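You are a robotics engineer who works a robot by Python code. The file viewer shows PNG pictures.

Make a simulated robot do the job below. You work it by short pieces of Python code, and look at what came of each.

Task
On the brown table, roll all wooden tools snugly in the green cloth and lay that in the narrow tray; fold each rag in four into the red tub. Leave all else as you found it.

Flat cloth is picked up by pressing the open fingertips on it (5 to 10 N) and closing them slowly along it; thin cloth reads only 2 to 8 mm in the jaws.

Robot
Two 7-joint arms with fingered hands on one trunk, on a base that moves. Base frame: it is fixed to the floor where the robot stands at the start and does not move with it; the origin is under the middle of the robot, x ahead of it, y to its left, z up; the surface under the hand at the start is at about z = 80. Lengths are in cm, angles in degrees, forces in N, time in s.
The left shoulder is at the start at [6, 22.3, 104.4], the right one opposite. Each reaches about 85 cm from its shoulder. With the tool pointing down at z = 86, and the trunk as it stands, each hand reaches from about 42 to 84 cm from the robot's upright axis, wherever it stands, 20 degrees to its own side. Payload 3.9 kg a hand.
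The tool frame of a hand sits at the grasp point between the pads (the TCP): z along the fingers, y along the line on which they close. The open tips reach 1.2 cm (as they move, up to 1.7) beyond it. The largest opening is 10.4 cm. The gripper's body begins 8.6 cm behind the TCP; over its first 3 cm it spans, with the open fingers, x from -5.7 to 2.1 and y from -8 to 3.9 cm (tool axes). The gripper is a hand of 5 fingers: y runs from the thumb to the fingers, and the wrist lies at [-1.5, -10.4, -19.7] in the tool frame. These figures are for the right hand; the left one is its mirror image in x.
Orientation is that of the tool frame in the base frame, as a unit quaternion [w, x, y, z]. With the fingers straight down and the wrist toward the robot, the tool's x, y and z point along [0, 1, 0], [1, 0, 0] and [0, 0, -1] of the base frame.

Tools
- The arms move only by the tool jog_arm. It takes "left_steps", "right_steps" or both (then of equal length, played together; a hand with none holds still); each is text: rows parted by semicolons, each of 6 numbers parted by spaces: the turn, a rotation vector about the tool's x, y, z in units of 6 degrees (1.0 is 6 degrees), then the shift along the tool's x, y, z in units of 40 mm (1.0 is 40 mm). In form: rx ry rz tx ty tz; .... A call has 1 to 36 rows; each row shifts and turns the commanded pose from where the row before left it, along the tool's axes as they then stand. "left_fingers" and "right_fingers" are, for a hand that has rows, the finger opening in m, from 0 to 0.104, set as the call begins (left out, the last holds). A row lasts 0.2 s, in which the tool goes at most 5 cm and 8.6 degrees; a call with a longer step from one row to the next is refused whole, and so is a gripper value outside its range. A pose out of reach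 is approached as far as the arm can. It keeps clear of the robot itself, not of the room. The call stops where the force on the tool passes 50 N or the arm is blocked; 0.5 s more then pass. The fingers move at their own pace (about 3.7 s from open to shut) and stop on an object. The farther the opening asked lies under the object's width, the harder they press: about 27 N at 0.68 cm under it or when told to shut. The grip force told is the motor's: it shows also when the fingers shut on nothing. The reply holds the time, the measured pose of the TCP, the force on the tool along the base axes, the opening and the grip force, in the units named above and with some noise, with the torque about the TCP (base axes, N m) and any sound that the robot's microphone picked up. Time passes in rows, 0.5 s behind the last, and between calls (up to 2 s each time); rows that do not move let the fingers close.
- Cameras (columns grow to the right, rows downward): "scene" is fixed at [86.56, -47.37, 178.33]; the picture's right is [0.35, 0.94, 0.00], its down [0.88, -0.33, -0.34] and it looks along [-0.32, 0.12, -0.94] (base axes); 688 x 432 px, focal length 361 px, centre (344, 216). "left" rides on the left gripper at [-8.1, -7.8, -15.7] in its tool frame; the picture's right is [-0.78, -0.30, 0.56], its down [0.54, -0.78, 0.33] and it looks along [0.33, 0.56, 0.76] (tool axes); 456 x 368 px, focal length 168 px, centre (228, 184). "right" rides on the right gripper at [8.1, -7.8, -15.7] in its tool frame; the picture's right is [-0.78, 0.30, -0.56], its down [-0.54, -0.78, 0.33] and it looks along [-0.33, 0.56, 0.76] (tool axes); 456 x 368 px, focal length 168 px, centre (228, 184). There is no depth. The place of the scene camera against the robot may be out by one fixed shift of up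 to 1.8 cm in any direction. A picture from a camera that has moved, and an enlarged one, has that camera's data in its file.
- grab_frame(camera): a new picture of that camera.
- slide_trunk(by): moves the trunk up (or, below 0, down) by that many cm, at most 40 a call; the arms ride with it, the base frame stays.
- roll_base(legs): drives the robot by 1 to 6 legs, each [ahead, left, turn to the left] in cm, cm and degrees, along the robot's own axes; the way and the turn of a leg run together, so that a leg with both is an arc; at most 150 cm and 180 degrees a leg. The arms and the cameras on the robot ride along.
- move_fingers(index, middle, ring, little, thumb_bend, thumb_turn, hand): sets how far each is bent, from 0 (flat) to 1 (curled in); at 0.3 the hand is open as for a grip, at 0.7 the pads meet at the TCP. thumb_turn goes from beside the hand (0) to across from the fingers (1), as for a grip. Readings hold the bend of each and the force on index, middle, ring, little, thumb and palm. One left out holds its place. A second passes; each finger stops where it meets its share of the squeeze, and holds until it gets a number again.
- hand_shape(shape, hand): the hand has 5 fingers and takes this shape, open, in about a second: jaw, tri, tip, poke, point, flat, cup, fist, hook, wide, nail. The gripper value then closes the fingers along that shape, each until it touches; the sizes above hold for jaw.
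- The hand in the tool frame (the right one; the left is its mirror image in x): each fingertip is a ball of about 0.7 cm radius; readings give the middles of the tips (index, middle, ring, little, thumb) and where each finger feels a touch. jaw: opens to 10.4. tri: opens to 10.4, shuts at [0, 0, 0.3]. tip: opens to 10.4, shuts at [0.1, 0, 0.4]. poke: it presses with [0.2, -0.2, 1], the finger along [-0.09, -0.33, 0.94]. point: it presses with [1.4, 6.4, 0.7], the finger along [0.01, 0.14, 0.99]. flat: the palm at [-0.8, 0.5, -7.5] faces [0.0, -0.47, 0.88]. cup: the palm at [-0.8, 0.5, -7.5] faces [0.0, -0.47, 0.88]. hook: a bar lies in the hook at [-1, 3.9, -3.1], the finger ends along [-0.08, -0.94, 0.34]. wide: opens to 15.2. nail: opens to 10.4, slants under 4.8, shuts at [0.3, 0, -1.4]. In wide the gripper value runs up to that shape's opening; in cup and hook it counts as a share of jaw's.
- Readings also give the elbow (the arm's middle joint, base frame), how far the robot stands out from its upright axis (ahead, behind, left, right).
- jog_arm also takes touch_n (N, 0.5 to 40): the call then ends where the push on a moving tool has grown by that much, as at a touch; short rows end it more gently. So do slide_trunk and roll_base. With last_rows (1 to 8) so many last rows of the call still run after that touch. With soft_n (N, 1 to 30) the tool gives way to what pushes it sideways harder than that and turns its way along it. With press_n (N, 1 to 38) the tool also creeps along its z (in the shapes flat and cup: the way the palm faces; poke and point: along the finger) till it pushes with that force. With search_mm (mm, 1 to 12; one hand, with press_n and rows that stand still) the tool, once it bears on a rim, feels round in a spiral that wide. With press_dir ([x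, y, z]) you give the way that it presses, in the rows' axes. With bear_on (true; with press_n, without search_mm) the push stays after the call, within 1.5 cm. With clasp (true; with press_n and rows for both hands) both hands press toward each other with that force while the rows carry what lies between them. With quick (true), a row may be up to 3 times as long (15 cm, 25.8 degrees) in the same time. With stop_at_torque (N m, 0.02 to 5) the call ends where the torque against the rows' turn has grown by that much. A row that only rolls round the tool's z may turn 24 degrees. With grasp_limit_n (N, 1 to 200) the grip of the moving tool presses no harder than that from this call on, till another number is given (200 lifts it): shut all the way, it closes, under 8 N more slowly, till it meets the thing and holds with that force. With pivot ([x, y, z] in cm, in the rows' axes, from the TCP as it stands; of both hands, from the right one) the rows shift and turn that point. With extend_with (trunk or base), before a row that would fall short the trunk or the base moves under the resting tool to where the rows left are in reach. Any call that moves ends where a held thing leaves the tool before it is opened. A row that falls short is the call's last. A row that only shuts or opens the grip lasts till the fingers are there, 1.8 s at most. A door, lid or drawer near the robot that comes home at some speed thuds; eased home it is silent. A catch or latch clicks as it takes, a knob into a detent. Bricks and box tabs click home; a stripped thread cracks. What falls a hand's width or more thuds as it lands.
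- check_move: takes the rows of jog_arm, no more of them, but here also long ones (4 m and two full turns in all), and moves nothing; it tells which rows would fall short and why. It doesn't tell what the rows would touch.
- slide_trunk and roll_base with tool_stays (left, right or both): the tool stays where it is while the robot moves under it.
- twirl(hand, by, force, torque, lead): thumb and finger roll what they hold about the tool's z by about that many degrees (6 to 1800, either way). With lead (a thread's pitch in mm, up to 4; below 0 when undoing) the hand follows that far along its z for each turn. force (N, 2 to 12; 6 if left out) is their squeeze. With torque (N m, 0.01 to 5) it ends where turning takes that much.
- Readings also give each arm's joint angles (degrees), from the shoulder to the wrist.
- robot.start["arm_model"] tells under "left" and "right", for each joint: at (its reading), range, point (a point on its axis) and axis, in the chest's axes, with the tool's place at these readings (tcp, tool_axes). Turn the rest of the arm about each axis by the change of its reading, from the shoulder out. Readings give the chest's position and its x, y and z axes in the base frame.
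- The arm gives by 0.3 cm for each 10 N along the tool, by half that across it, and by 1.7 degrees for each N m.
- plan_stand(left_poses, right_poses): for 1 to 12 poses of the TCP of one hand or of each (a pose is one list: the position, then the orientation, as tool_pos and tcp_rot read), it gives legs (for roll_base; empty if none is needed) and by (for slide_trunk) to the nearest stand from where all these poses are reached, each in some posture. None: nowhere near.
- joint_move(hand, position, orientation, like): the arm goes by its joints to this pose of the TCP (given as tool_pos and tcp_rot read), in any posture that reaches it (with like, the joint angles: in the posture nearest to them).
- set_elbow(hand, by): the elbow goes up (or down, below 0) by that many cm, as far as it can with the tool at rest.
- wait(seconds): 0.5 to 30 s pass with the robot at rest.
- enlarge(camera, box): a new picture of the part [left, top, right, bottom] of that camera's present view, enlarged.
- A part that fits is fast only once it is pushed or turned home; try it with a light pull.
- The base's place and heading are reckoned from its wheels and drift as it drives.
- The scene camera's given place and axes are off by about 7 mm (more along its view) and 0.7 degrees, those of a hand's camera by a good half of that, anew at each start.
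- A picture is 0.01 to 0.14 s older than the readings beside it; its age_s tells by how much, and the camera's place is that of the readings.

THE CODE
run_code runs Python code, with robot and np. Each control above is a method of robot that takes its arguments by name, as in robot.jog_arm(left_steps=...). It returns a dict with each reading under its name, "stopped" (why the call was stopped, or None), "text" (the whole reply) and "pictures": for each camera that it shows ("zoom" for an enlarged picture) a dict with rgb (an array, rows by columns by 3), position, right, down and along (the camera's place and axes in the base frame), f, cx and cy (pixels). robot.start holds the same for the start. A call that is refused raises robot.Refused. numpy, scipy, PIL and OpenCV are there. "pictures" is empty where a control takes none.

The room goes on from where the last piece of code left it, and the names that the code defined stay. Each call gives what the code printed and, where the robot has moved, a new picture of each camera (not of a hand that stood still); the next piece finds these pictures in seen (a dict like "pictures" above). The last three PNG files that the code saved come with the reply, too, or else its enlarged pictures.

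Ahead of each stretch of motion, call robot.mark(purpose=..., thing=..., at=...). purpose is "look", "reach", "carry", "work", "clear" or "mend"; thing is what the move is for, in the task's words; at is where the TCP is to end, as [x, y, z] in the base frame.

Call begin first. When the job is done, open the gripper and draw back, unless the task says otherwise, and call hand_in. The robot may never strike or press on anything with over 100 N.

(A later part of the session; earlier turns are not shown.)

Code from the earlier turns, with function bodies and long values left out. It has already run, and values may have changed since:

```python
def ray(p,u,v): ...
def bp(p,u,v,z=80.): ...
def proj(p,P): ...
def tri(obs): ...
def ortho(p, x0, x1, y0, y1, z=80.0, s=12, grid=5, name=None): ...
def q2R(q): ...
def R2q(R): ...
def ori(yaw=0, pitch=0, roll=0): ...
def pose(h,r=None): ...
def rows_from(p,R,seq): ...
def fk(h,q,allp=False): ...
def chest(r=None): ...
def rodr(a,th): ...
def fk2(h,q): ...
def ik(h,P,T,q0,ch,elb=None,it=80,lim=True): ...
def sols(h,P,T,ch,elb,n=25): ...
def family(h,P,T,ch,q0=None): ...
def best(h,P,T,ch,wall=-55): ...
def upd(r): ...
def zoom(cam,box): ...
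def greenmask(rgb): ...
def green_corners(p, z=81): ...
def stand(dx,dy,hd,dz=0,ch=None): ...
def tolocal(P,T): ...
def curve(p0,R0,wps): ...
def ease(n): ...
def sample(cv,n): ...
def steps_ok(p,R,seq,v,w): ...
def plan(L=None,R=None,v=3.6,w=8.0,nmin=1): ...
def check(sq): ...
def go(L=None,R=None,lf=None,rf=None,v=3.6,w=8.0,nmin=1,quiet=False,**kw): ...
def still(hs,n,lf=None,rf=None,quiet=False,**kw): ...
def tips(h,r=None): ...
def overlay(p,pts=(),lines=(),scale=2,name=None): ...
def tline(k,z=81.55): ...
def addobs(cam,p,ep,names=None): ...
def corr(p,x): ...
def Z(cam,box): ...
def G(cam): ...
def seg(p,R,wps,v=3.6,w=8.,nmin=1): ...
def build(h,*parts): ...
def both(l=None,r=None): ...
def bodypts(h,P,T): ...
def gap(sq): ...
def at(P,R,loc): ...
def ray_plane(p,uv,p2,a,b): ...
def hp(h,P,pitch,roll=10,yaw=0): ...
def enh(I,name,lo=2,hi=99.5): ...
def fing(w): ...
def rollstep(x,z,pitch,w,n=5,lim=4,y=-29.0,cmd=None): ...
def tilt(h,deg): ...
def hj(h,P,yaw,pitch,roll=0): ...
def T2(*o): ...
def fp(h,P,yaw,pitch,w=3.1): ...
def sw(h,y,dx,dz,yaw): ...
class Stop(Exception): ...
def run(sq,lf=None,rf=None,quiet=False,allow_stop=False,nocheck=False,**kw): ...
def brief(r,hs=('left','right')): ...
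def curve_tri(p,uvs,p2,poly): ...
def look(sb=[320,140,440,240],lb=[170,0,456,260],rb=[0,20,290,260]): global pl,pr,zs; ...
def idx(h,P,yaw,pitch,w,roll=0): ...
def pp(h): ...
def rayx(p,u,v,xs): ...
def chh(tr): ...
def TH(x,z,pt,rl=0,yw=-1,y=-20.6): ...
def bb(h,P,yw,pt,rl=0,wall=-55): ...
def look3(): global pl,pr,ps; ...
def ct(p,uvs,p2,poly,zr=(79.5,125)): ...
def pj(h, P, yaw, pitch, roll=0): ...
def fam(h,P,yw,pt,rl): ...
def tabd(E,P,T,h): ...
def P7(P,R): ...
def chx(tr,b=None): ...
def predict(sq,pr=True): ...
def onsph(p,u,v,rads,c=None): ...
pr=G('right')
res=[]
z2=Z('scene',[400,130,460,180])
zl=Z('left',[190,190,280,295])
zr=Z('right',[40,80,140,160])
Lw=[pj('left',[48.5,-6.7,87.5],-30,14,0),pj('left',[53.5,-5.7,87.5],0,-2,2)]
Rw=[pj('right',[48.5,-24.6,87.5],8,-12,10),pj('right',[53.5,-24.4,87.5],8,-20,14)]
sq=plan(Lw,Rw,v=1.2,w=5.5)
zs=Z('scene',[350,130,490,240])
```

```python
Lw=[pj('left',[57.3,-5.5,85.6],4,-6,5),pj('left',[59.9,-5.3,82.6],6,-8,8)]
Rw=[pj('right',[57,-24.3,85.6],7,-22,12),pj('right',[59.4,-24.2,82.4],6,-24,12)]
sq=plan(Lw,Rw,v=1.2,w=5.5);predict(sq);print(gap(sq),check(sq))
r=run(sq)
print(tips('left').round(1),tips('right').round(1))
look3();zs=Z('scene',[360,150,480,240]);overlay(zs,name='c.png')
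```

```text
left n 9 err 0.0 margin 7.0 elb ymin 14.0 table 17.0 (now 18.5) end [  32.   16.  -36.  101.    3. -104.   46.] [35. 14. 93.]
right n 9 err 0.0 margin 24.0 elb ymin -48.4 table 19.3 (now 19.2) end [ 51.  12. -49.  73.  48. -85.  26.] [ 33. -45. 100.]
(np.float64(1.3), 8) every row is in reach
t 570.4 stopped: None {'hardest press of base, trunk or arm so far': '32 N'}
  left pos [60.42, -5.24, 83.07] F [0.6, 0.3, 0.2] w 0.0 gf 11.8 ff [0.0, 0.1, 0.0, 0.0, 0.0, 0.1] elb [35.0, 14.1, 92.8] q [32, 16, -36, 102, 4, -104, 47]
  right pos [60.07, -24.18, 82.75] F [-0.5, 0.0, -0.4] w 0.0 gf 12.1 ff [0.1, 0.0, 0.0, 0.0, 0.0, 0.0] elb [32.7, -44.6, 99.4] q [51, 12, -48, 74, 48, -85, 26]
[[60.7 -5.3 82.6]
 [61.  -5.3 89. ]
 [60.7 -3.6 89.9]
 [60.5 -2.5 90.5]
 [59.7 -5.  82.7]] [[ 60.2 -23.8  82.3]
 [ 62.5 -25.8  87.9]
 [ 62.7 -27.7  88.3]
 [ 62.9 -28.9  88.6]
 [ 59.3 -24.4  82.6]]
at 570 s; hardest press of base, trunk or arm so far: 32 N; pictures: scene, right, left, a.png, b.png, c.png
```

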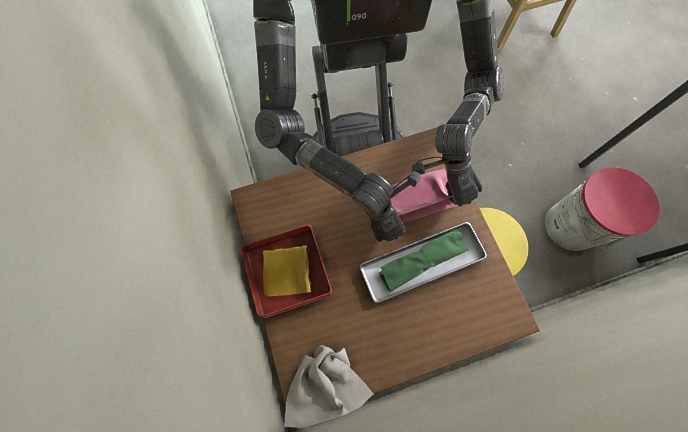

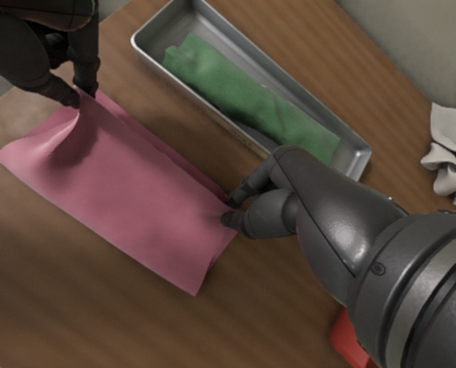

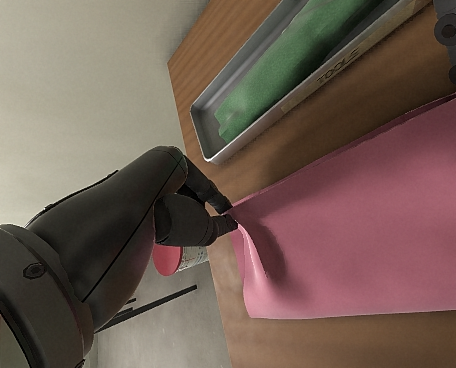

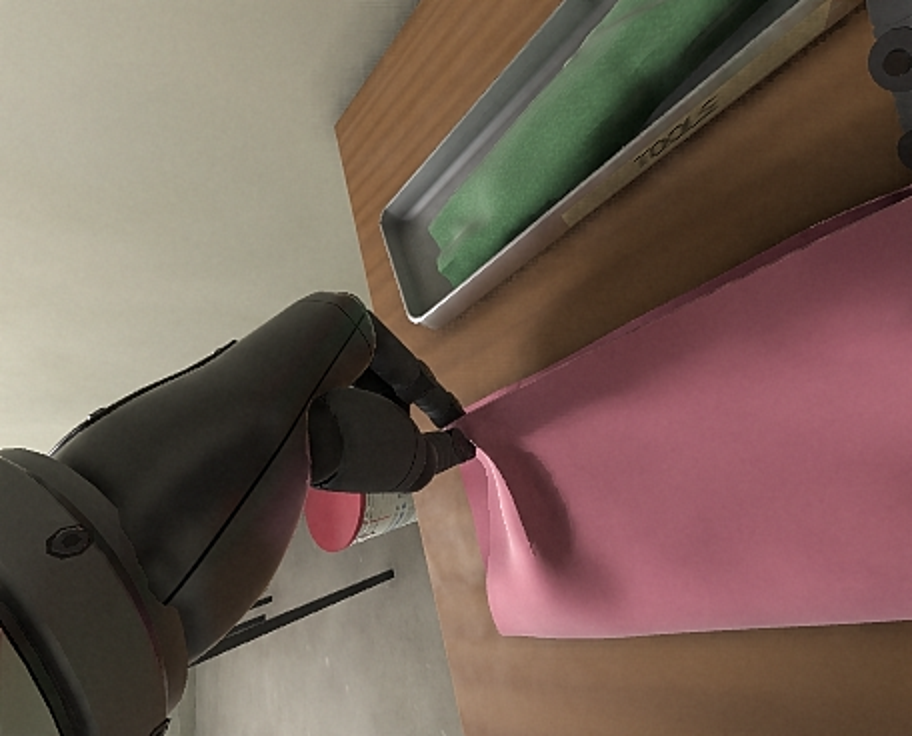

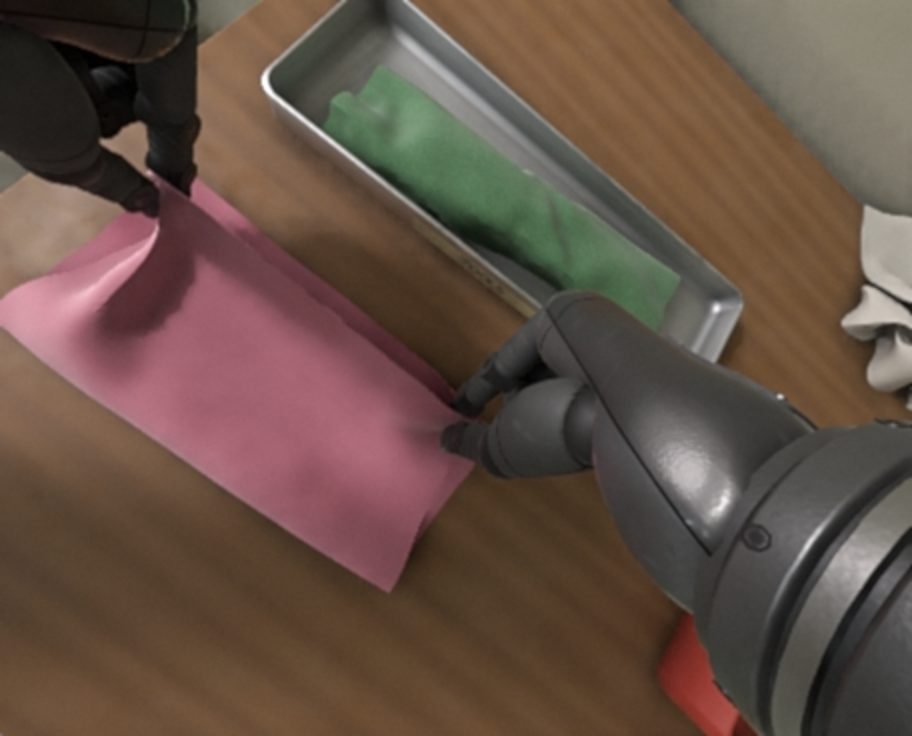

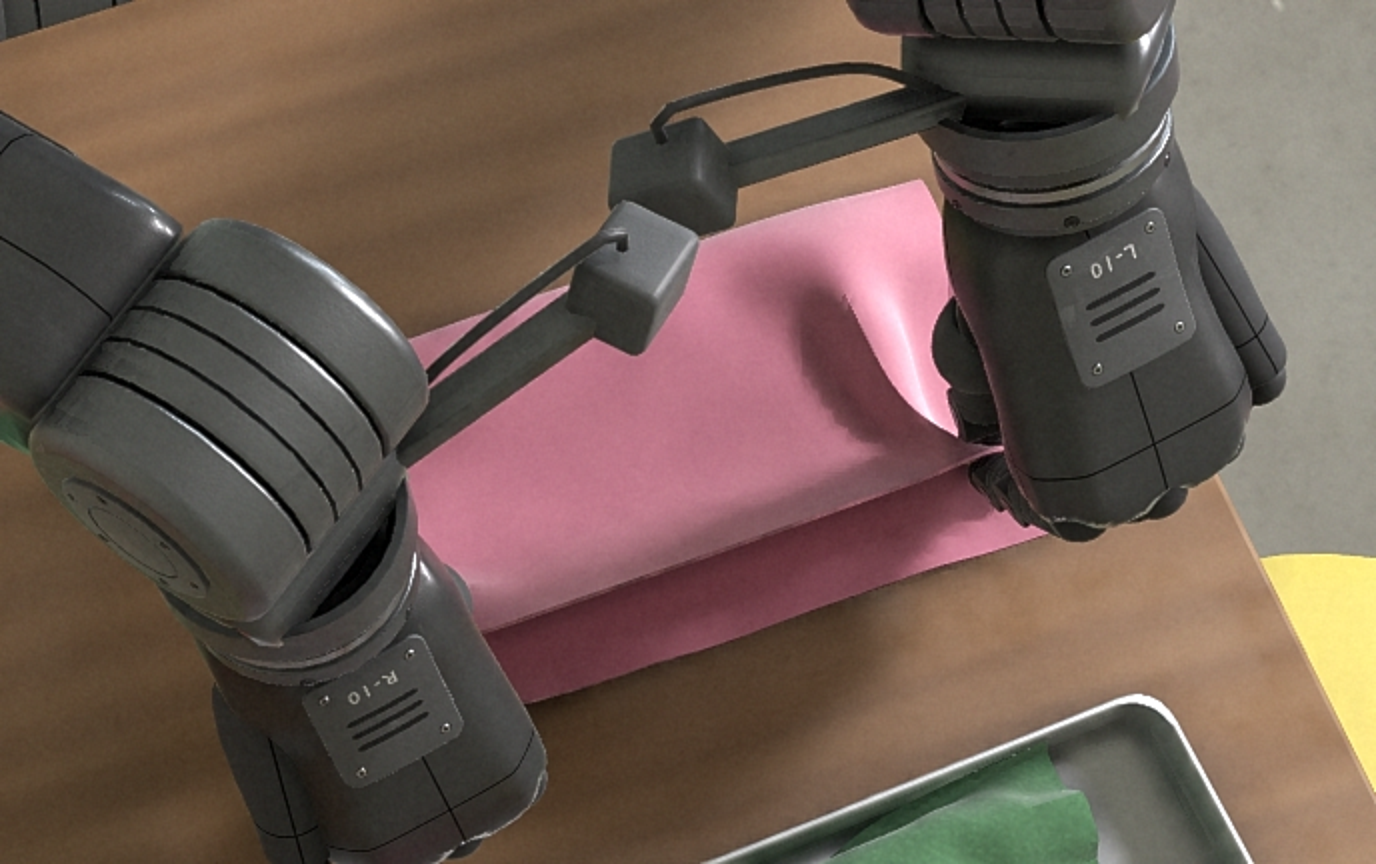

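```python
robot.mark(purpose='clear',thing='pink rag, folded once',at=[59,-27,93])
pL,RL=pose('left');pR,RR=pose('right')
l=build('left',([(pL+np.array([.5,.2,-.2]),RL)],dict(nmin=4)),([(pL+np.array([2.6,1.6,-.3]),RL),(pL+np.array([3.4,4,5]),ori(0,-2,0)),(np.array([62,4,97]),ori(-8,10,-12))],dict(v=2.0,w=6)))
r_=build('right',([(pR+np.array([.5,-.2,0]),RR)],dict(nmin=4)),([(pR+np.array([2.6,-1.2,0]),RR),(pR+np.array([2.6,-3,5]),ori(22,-12,8)),(np.array([59,-27,93]),ori(55,5,0))],dict(v=2.0,w=7)))
sq=both(l,r_);predict(sq);print(gap(sq))
r=run(sq,lf=2.6,rf=2.6)
r=upd(robot.hand_shape(shape='jaw',hand='right'))
look3();zs=Z('scene',[360,150,480,240]);overlay(zs,name='c.png')
```

```text
left n 18 err 0.0 margin 11.0 elb ymin 14.2 table 17.1 (now 17.2) end [ 23.  36.  -7. 124.  33. -86.  34.] [31. 26. 95.]
right n 18 err 0.0 margin 30.0 elb ymin -52.2 table 19.7 (now 19.6) end [ 50.  27. -42.  95.  67. -74. -20.] [ 29. -52. 101.]
(np.float64(1.4), 0)
t 575.1 stopped: None {'hardest press of base, trunk or arm so far': '32 N'}
  left pos [62.03, 4.1, 97.03] F [0.4, 0.3, -0.1] w 2.7 gf 0.1 ff [0.0, 0.0, 0.1, 0.0, 0.1, 0.0] elb [30.9, 26.1, 95.1] q [23, 36, -7, 124, 34, -86, 34]
  right pos [58.99, -26.93, 92.99] F [-0.5, 0.0, -0.3] w 2.67 gf 0.1 ff [0.1, 0.0, 0.2, 0.1, 0.1, 0.0] elb [29.09, -52.4, 100.8] q [51, 27, -43, 96, 67, -74, -19]
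at 576 s; hardest press of base, trunk or arm so far: 32 N; pictures: scene, right, left, a.png, b.png, c.png
```

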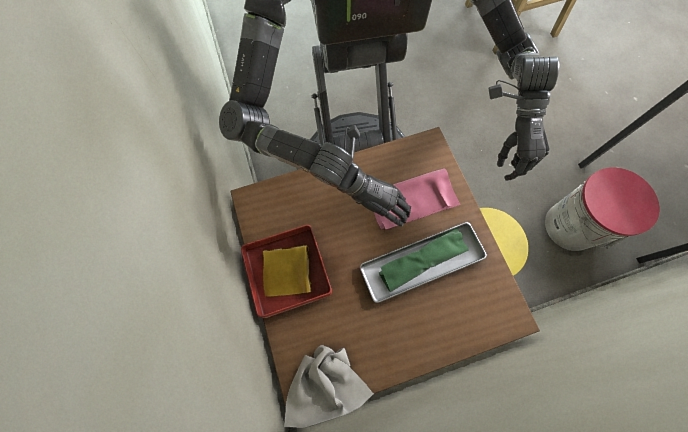

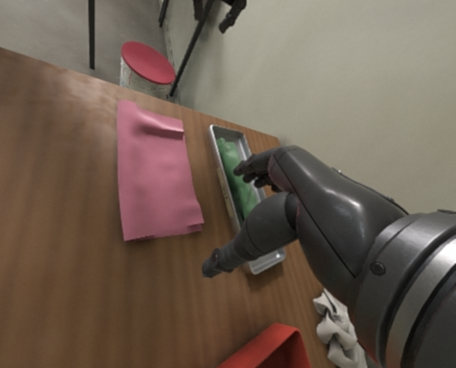

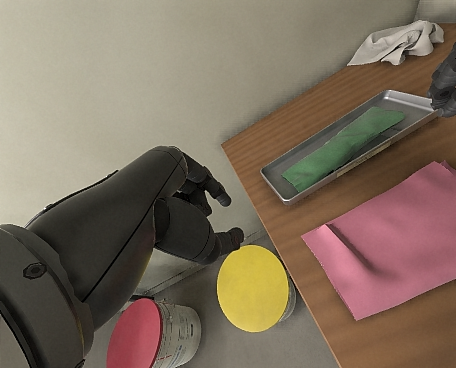

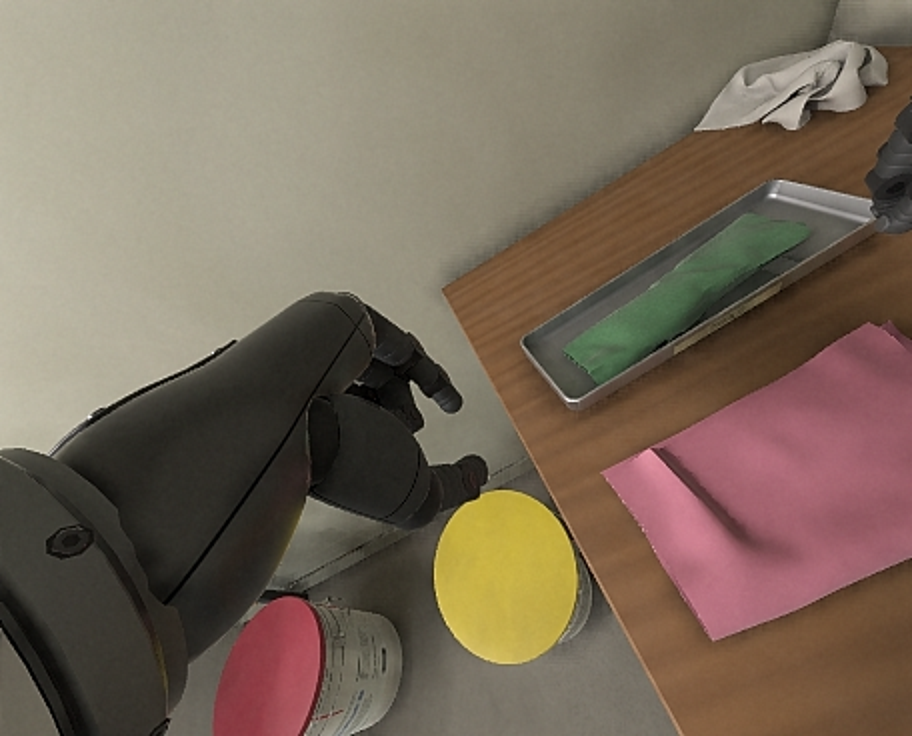

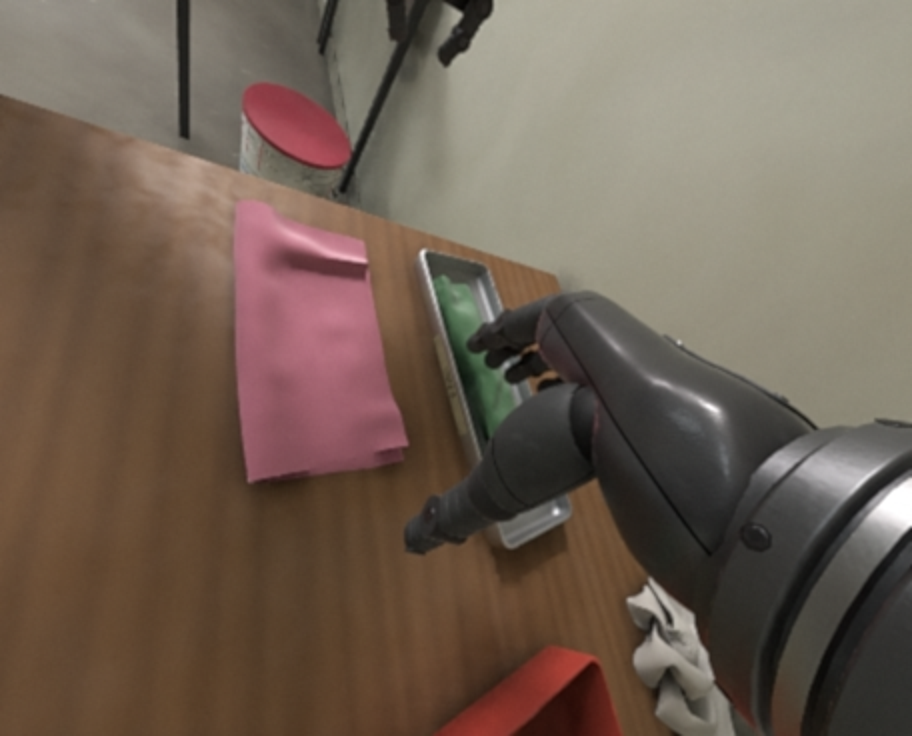

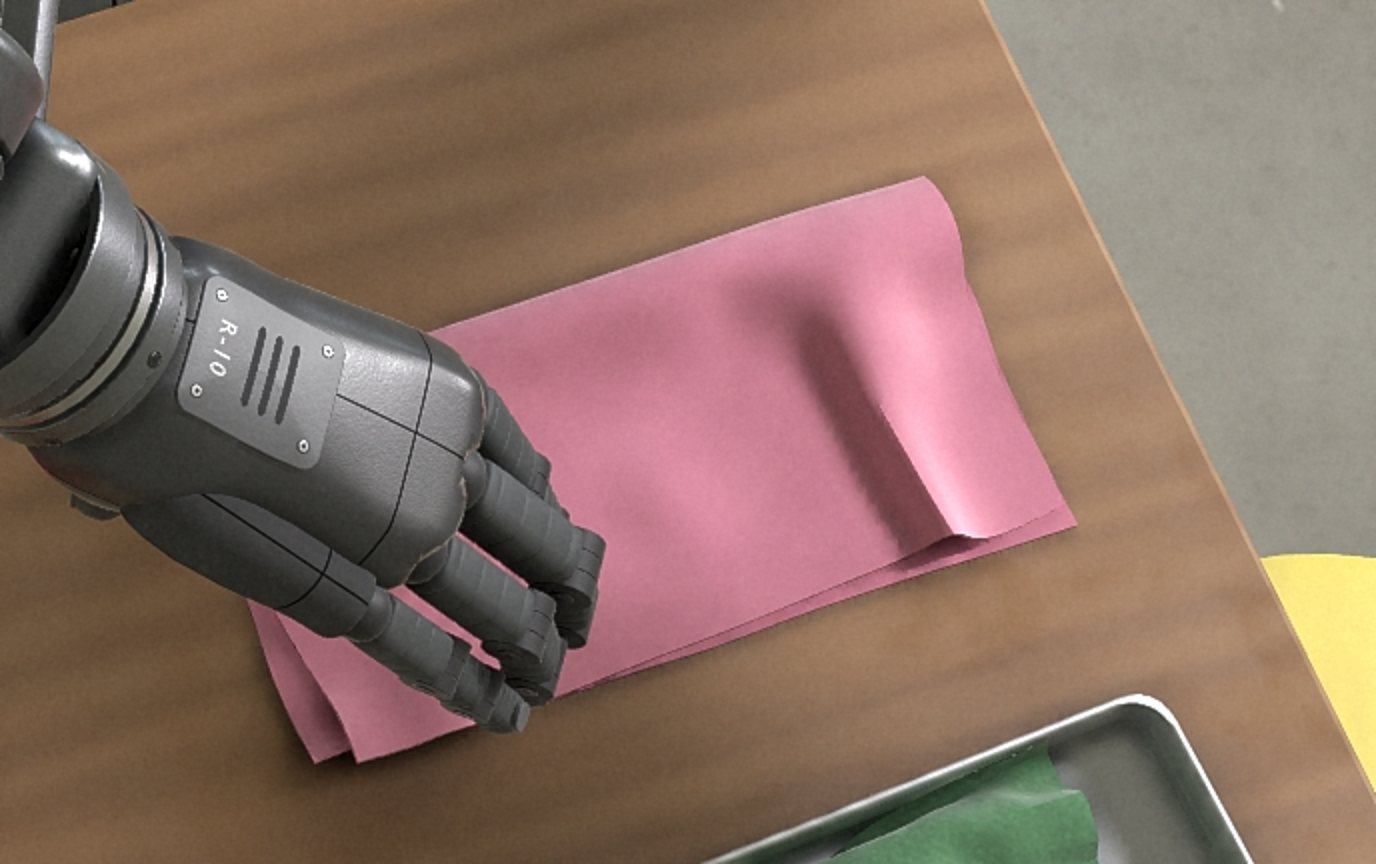

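```python
cs=[bp(zs,926/2,177/2,80.7),bp(zs,1077/2,525/2,80.2),bp(zs,315/2,764/2,80.8),bp(pr,248/2,482/2,80.5)]
print([c.round(1).tolist() for c in cs],bp(zs,357/2,764/2,81).round(1))
M=np.mean(cs,0);ax=(cs[0]+cs[1]-cs[2]-cs[3]);yw=np.degrees(np.arctan2(ax[1],ax[0]));print(M,yw)
robot.mark(purpose='reach',thing='pink rag: pinch the strip across its middle',at=[M[0],M[1],81.6])
R2=ori(yw,0,0);Pm=np.array([M[0]+.2,M[1]+.45,82.0])
sq=plan(None,[(np.array([57.5,-19.5,89.5]),ori(yw-10,2,0)),(Pm+[0,-.2,3],R2),(Pm,R2)],v=2.2,w=5);predict(sq)
r=run(sq,rf=5.2)
r=still(['right'],4,press_n=9)
print(tips('right').round(2))
zr=Z('right',[100,100,320,350]);overlay(zr,name='b.png')
```

```text
[[50.3, -1.9, 80.7], [62.3, -2.5, 80.2], [61.5, -27.0, 80.8], [50.3, -26.6, 80.5]] [ 62.  -25.9  81. ]
[ 56.10986105 -14.48926195  80.55      ] 89.04390972277226
right n 14 err 0.0 margin 32.0 elb ymin -52.0 table 19.1 (now 21.8) end [ 51.   9. -56.  73.  73. -74. -53.] [ 33. -42.  99.]
t 579.9 stopped: None {'hardest press of base, trunk or arm so far': '32 N'}
  right pos [56.28, -13.95, 82.06] F [-0.2, 0.3, -0.4] w 5.21 gf 0.0 ff [0.1, 0.1, 0.0, 0.1, 0.1, 0.0] elb [33.1, -42.3, 98.8] q [51, 8, -56, 74, 73, -75, -52]
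t 581.0 stopped: None {'hardest press of base, trunk or arm so far': '32 N'}
  right pos [56.31, -13.88, 81.24] F [-1.0, -1.6, 10.9] w 5.24 gf 0.2 ff [0.0, 0.0, 0.1, 0.0, 0.0, 0.1] elb [32.9, -42.1, 98.6] q [50, 8, -56, 72, 72, -74, -54]
[[ 55.76 -10.69  80.87]
 [ 57.47 -10.55  80.84]
 [ 59.2  -10.55  81.24]
 [ 60.67 -10.37  82.49]
 [ 56.27 -17.31  80.92]]
at 581 s; hardest press of base, trunk or arm so far: 32 N; pictures: scene, right, b.png
```

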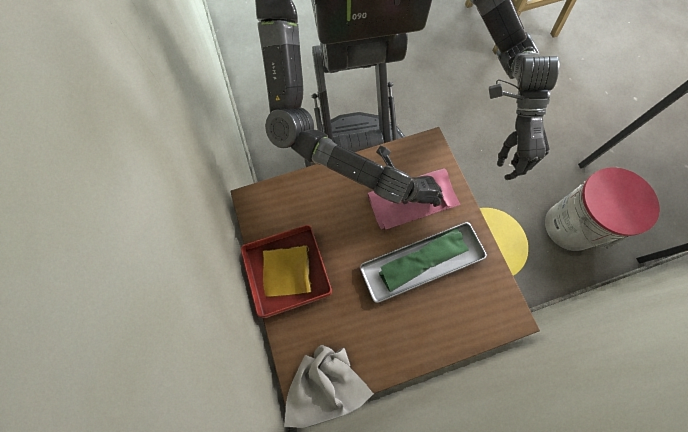

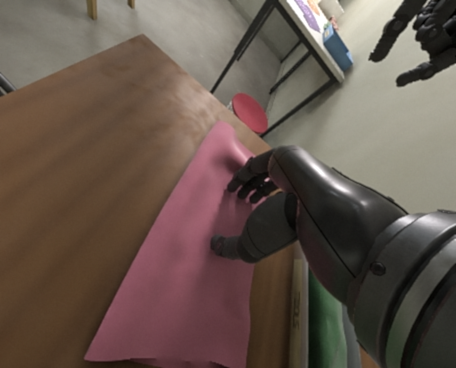

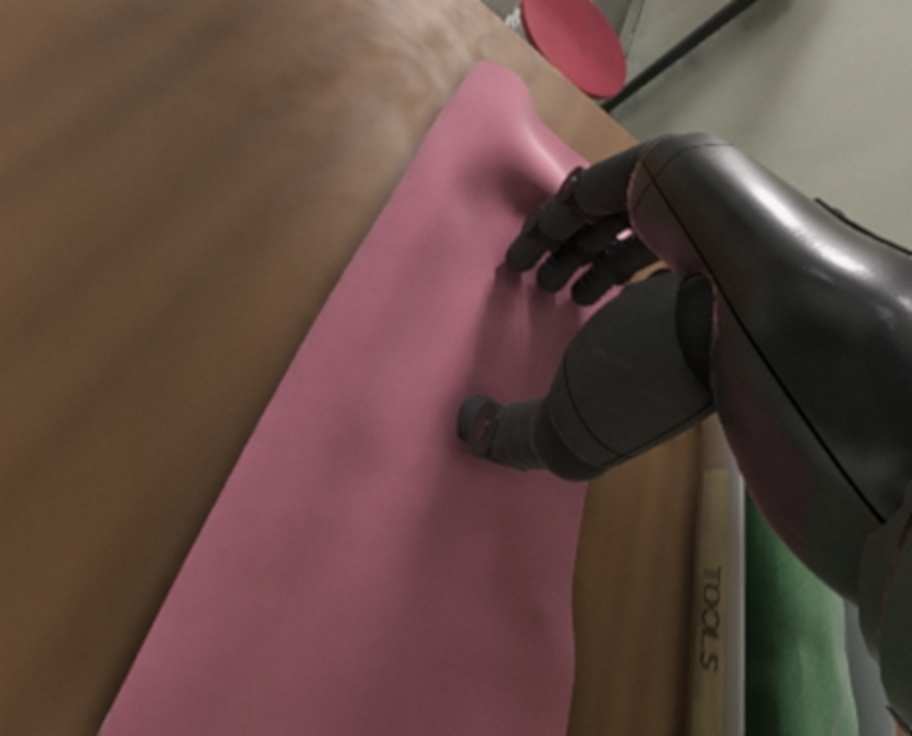

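```python
r=still(['right'],13,rf=0,press_n=9,grasp_limit_n=10)
t_=tips('right');print(t_.round(2))
zr=Z('right',[100,110,320,340]);overlay(zr,name='b.png')
zs=Z('scene',[360,150,480,240]);overlay(zs,name='c.png')
```

```text
t 586.3 stopped: None {'hardest press of base, trunk or arm so far': '32 N'}
  right pos [56.34, -13.83, 81.37] F [-0.2, -0.7, 9.1] w 0.0 gf 10.0 ff [0.0, 0.0, 0.1, 0.0, 0.0, 0.0] elb [33.0, -42.1, 98.6] q [50, 8, -56, 72, 72, -74, -53]
[[ 55.63 -13.45  80.98]
 [ 57.43 -13.68  81.  ]
 [ 59.14 -13.87  81.29]
 [ 60.71 -13.67  82.6 ]
 [ 56.33 -15.11  80.96]]
at 586 s; hardest press of base, trunk or arm so far: 32 N; pictures: scene, right, b.png, c.png
```

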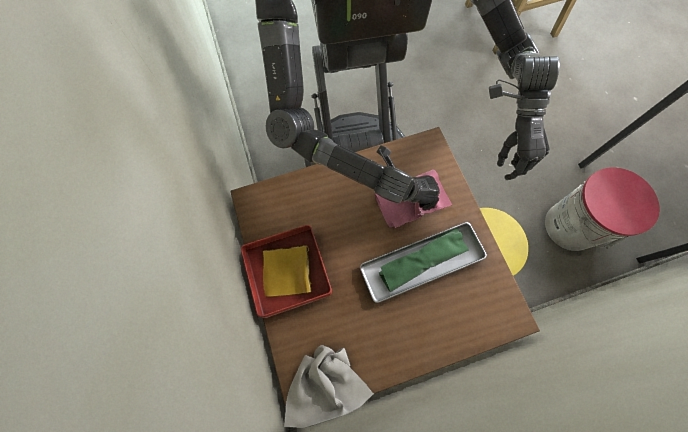

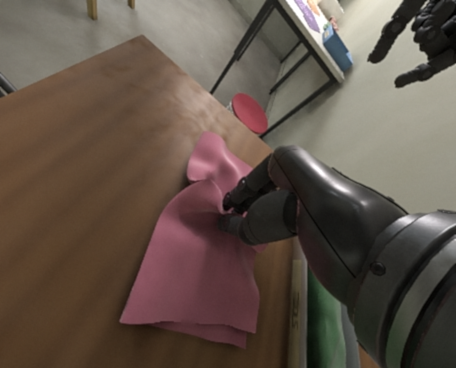

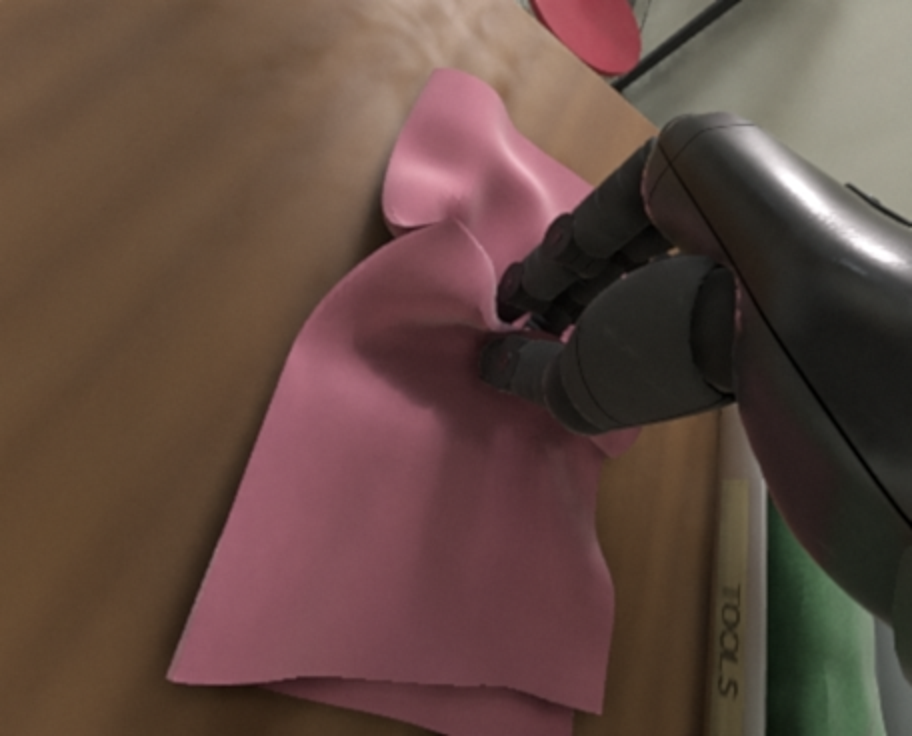

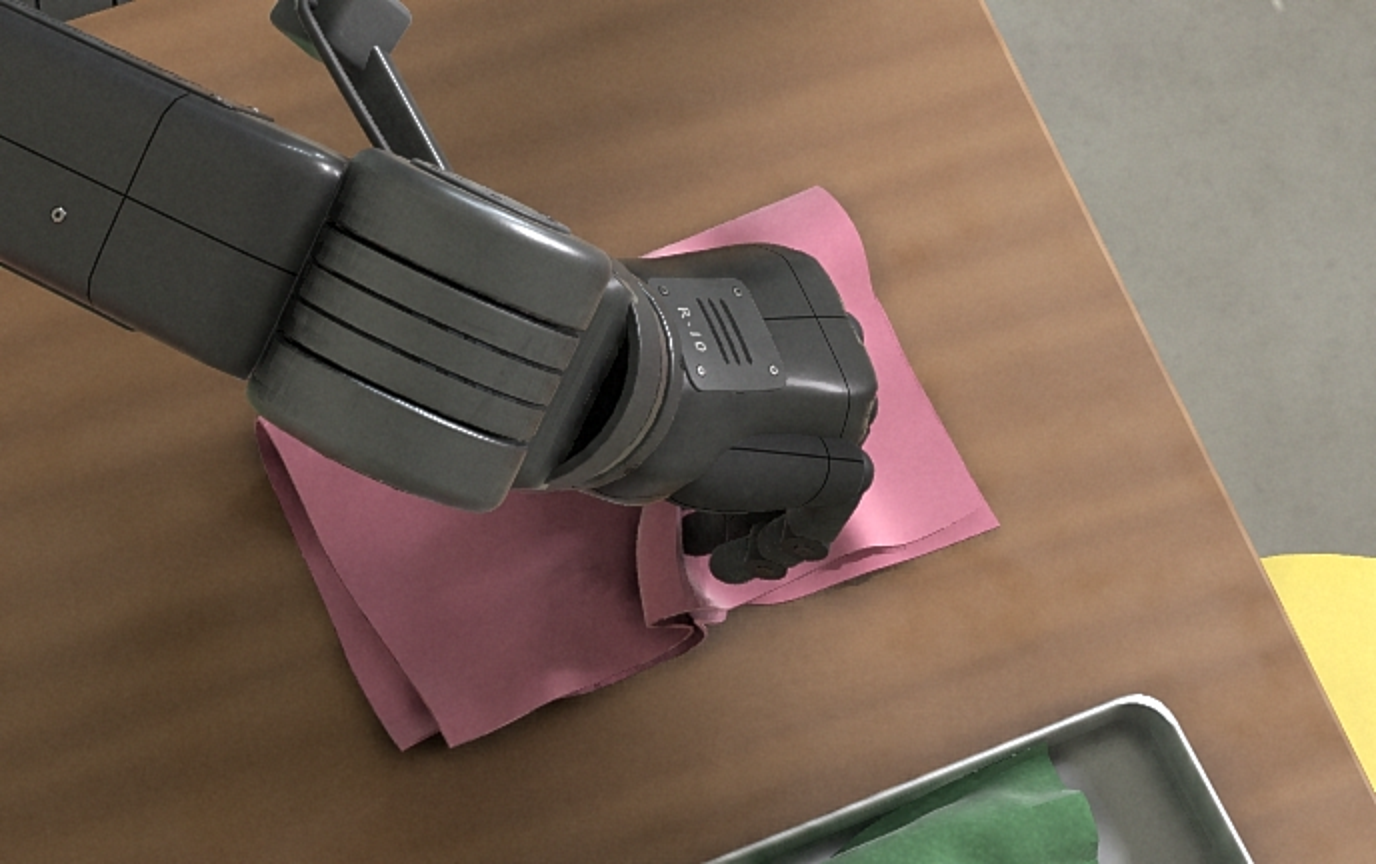

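```python
robot.mark(purpose='work',thing='pink rag: second fold, lift it by its middle',at=[58,-22,99])
p,R=pose('right')
sq=plan(None,[(p+np.array([0,0,5]),R),(np.array([56.6,-15.5,93]),ori(82,2,0)),(np.array([58,-22,99]),ori(62,8,0))],v=1.6,w=6);predict(sq)
r=run(sq)
zr=Z('right',[130,160,290,290]);overlay(zr,name='b.png')
zl=Z('left',[396,90,456,220]);overlay(zl,name='a.png')
z2=Z('scene',[365,180,425,235]);overlay(z2,name='c.png')
```

```text
right n 17 err 0.0 margin 31.0 elb ymin -50.1 table 19.0 (now 18.8) end [ 56.  23. -42.  97.  71. -79. -19.] [ 32. -50. 102.]
t 590.1 stopped: None {'hardest press of base, trunk or arm so far': '32 N'}
  right pos [58.06, -22.15, 98.56] F [-0.5, -0.3, -0.9] w 0.0 gf 10.1 ff [0.0, 0.0, 0.1, 0.0, 0.0, 0.1] elb [31.8, -50.2, 102.0] q [55, 22, -41, 97, 71, -79, -19]
at 591 s; hardest press of base, trunk or arm so far: 32 N; pictures: scene, right, b.png, a.png, c.png
```

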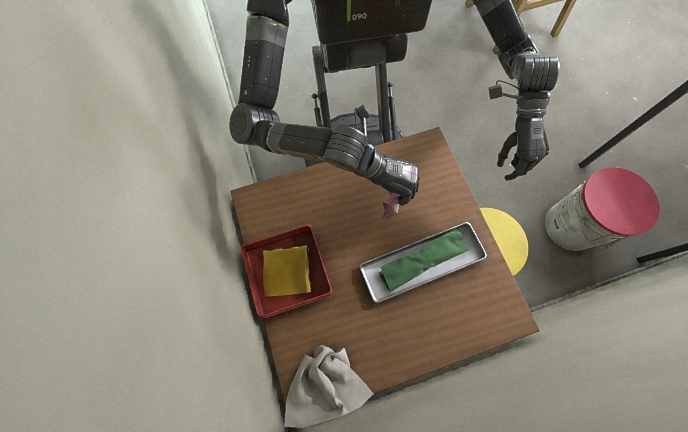

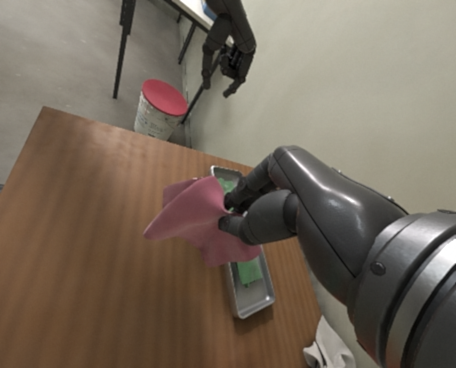

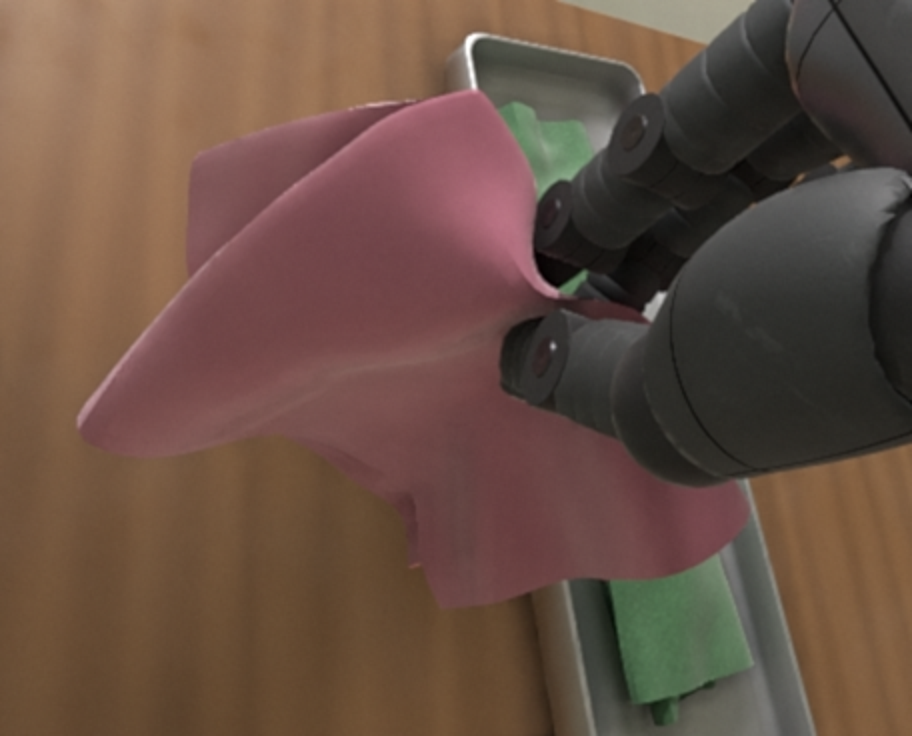

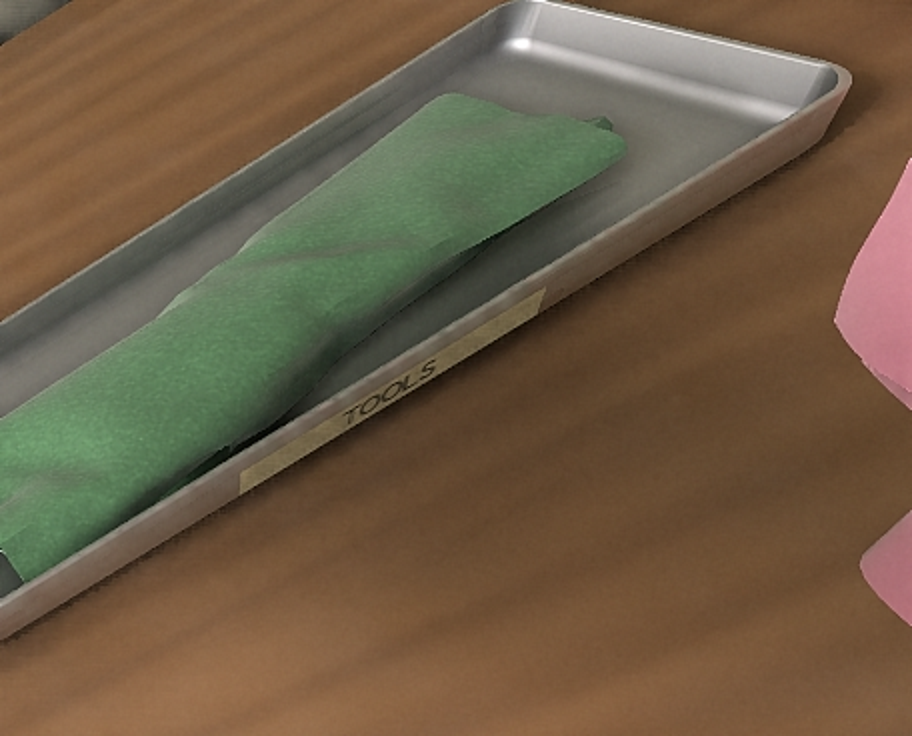

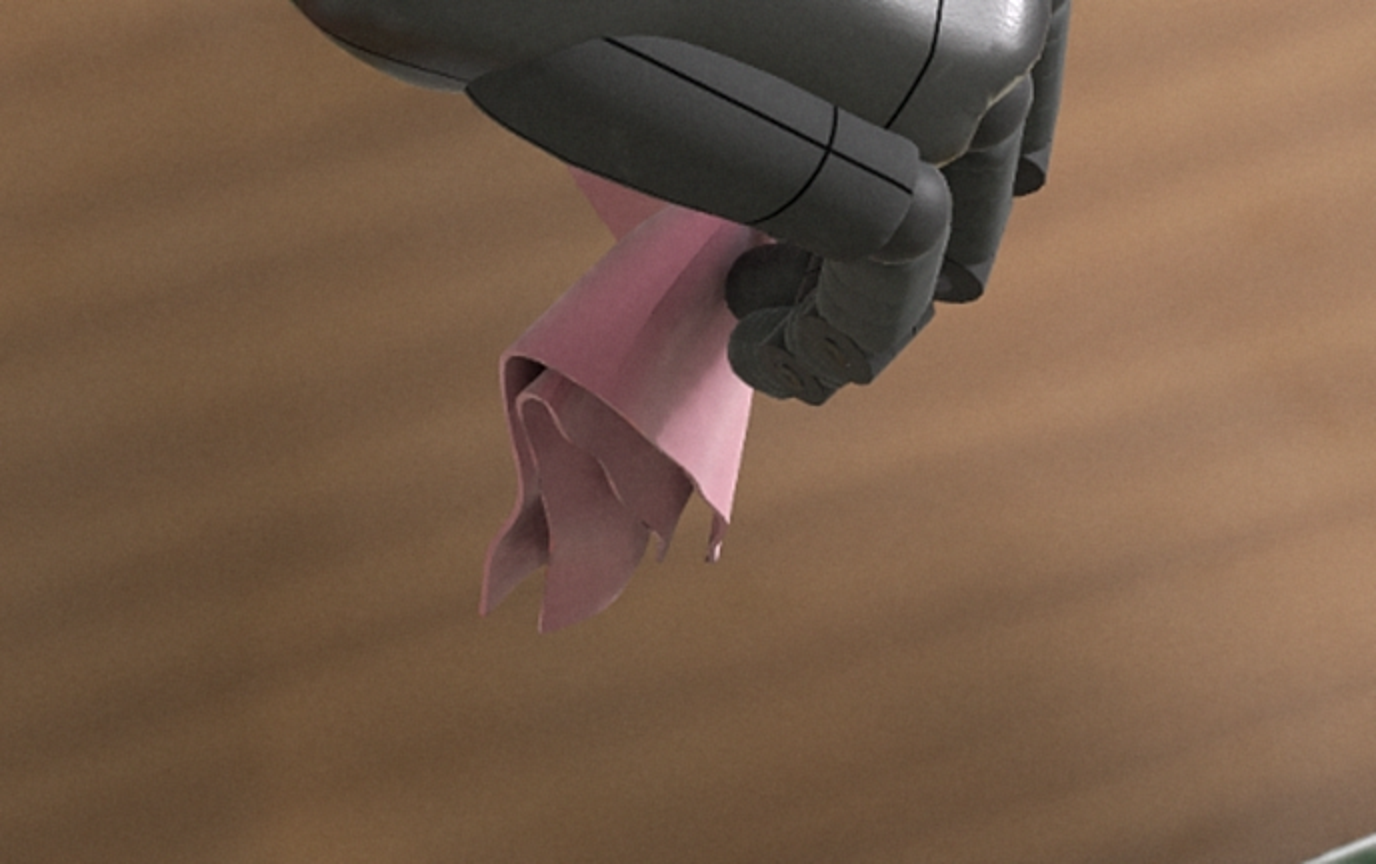

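```python
robot.mark(purpose='carry',thing='pink rag, folded in four, into the red tub',at=[61.2,-54.8,85.3])
r=upd(robot.set_elbow(hand='right',by=-4));brief(r,['right'])
W=[(np.array([62,-38,100]),ori(28,14,0)),(np.array([68.3,-52,99]),ori(3,24,0)),(np.array([70.0,-54.8,94]),ori(-2,28,0))]
sq={'right':build('right',(W,dict(v=3.0,w=7)))};predict(sq)
r=run(sq)
zr=Z('right',[100,140,320,340]);overlay(zr,name='b.png')
zs=Z('scene',[235,215,345,325]);overlay(zs,name='c.png')
```

```text
t 591.7 stopped: None {'hardest press of base, trunk or arm so far': '32 N'}
  right pos [58.03, -22.08, 98.6] F [-0.7, 0.4, -0.5] w 0.0 gf 10.3 ff [0.0, 0.0, 0.0, 0.1, 0.1, 0.0] elb [31.5, -44.8, 98.2] q [48, 12, -27, 97, 61, -91, -24]
right n 16 err 0.0 margin 25.0 elb ymin -51.7 table 18.3 (now 18.7) end [ 34.  23.  -3.  84.  33. -51.  -9.] [ 24. -50.  95.]
t 596.1 stopped: None {'hardest press of base, trunk or arm so far': '32 N'}
  right pos [70.06, -54.81, 94.21] F [-0.7, 0.0, -0.5] w 0.0 gf 9.7 ff [0.0, 0.1, 0.0, 0.0, 0.0, 0.0] elb [23.9, -50.6, 94.9] q [34, 23, -4, 85, 32, -52, -8]
at 596 s; hardest press of base, trunk or arm so far: 32 N; pictures: scene, right, b.png, c.png
```

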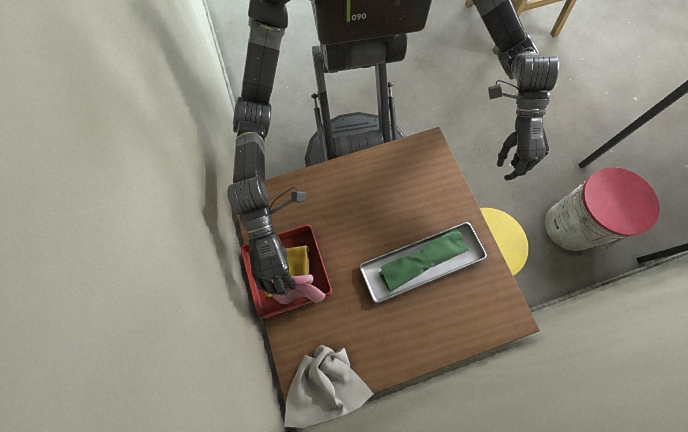

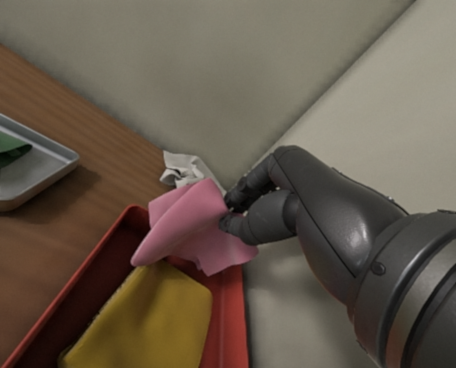

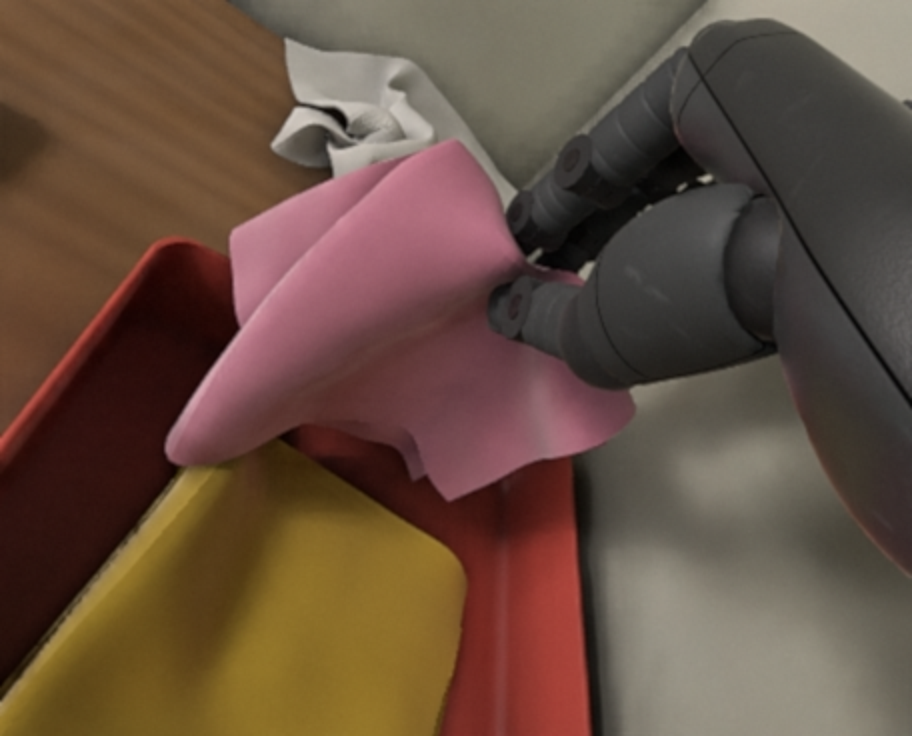

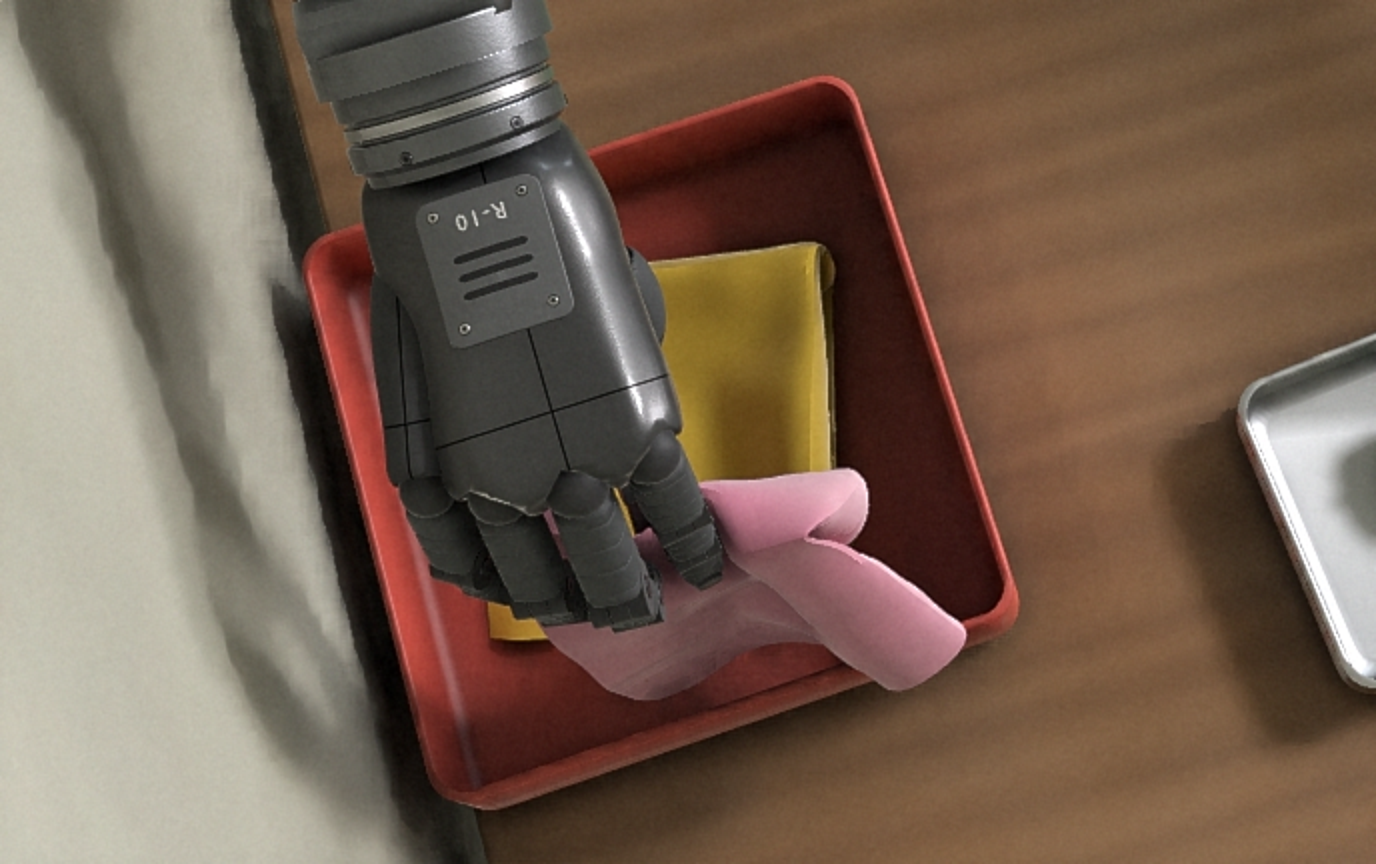

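```python
W2=[(np.array([68.2,-55,91.3]),ori(-2,30,0)),(np.array([64,-55.2,88.7]),ori(-2,26,0)),(np.array([60.8,-55.2,85.6]),ori(-2,16,0))]
sq={'right':build('right',(W2,dict(v=1.1,w=4)))};predict(sq)
A,ra=bodypts('right',*sq['right'][-1]);print(A[-1].round(1))
r=run(sq)
zr=Z('right',[100,120,320,340]);overlay(zr,name='b.png')
zs=Z('scene',[235,215,345,325]);overlay(zs,name='c.png')
```

```text
right n 15 err 0.0 margin 47.0 elb ymin -51.5 table 17.3 (now 18.3) end [ 20.  28.  -1.  93.  34. -58.  -6.] [ 17. -52.  92.]
[ 56.1 -55.   89.4]
t 599.4 stopped: None {'hardest press of base, trunk or arm so far': '32 N'}
  right pos [60.72, -55.2, 85.67] F [-0.3, 0.3, -0.6] w 0.0 gf 9.9 ff [0.0, 0.0, 0.0, 0.0, 0.1, 0.1] elb [16.9, -51.5, 92.3] q [20, 28, -1, 94, 33, -60, -6]
at 599 s; hardest press of base, trunk or arm so far: 32 N; pictures: scene, right, b.png, c.png
```

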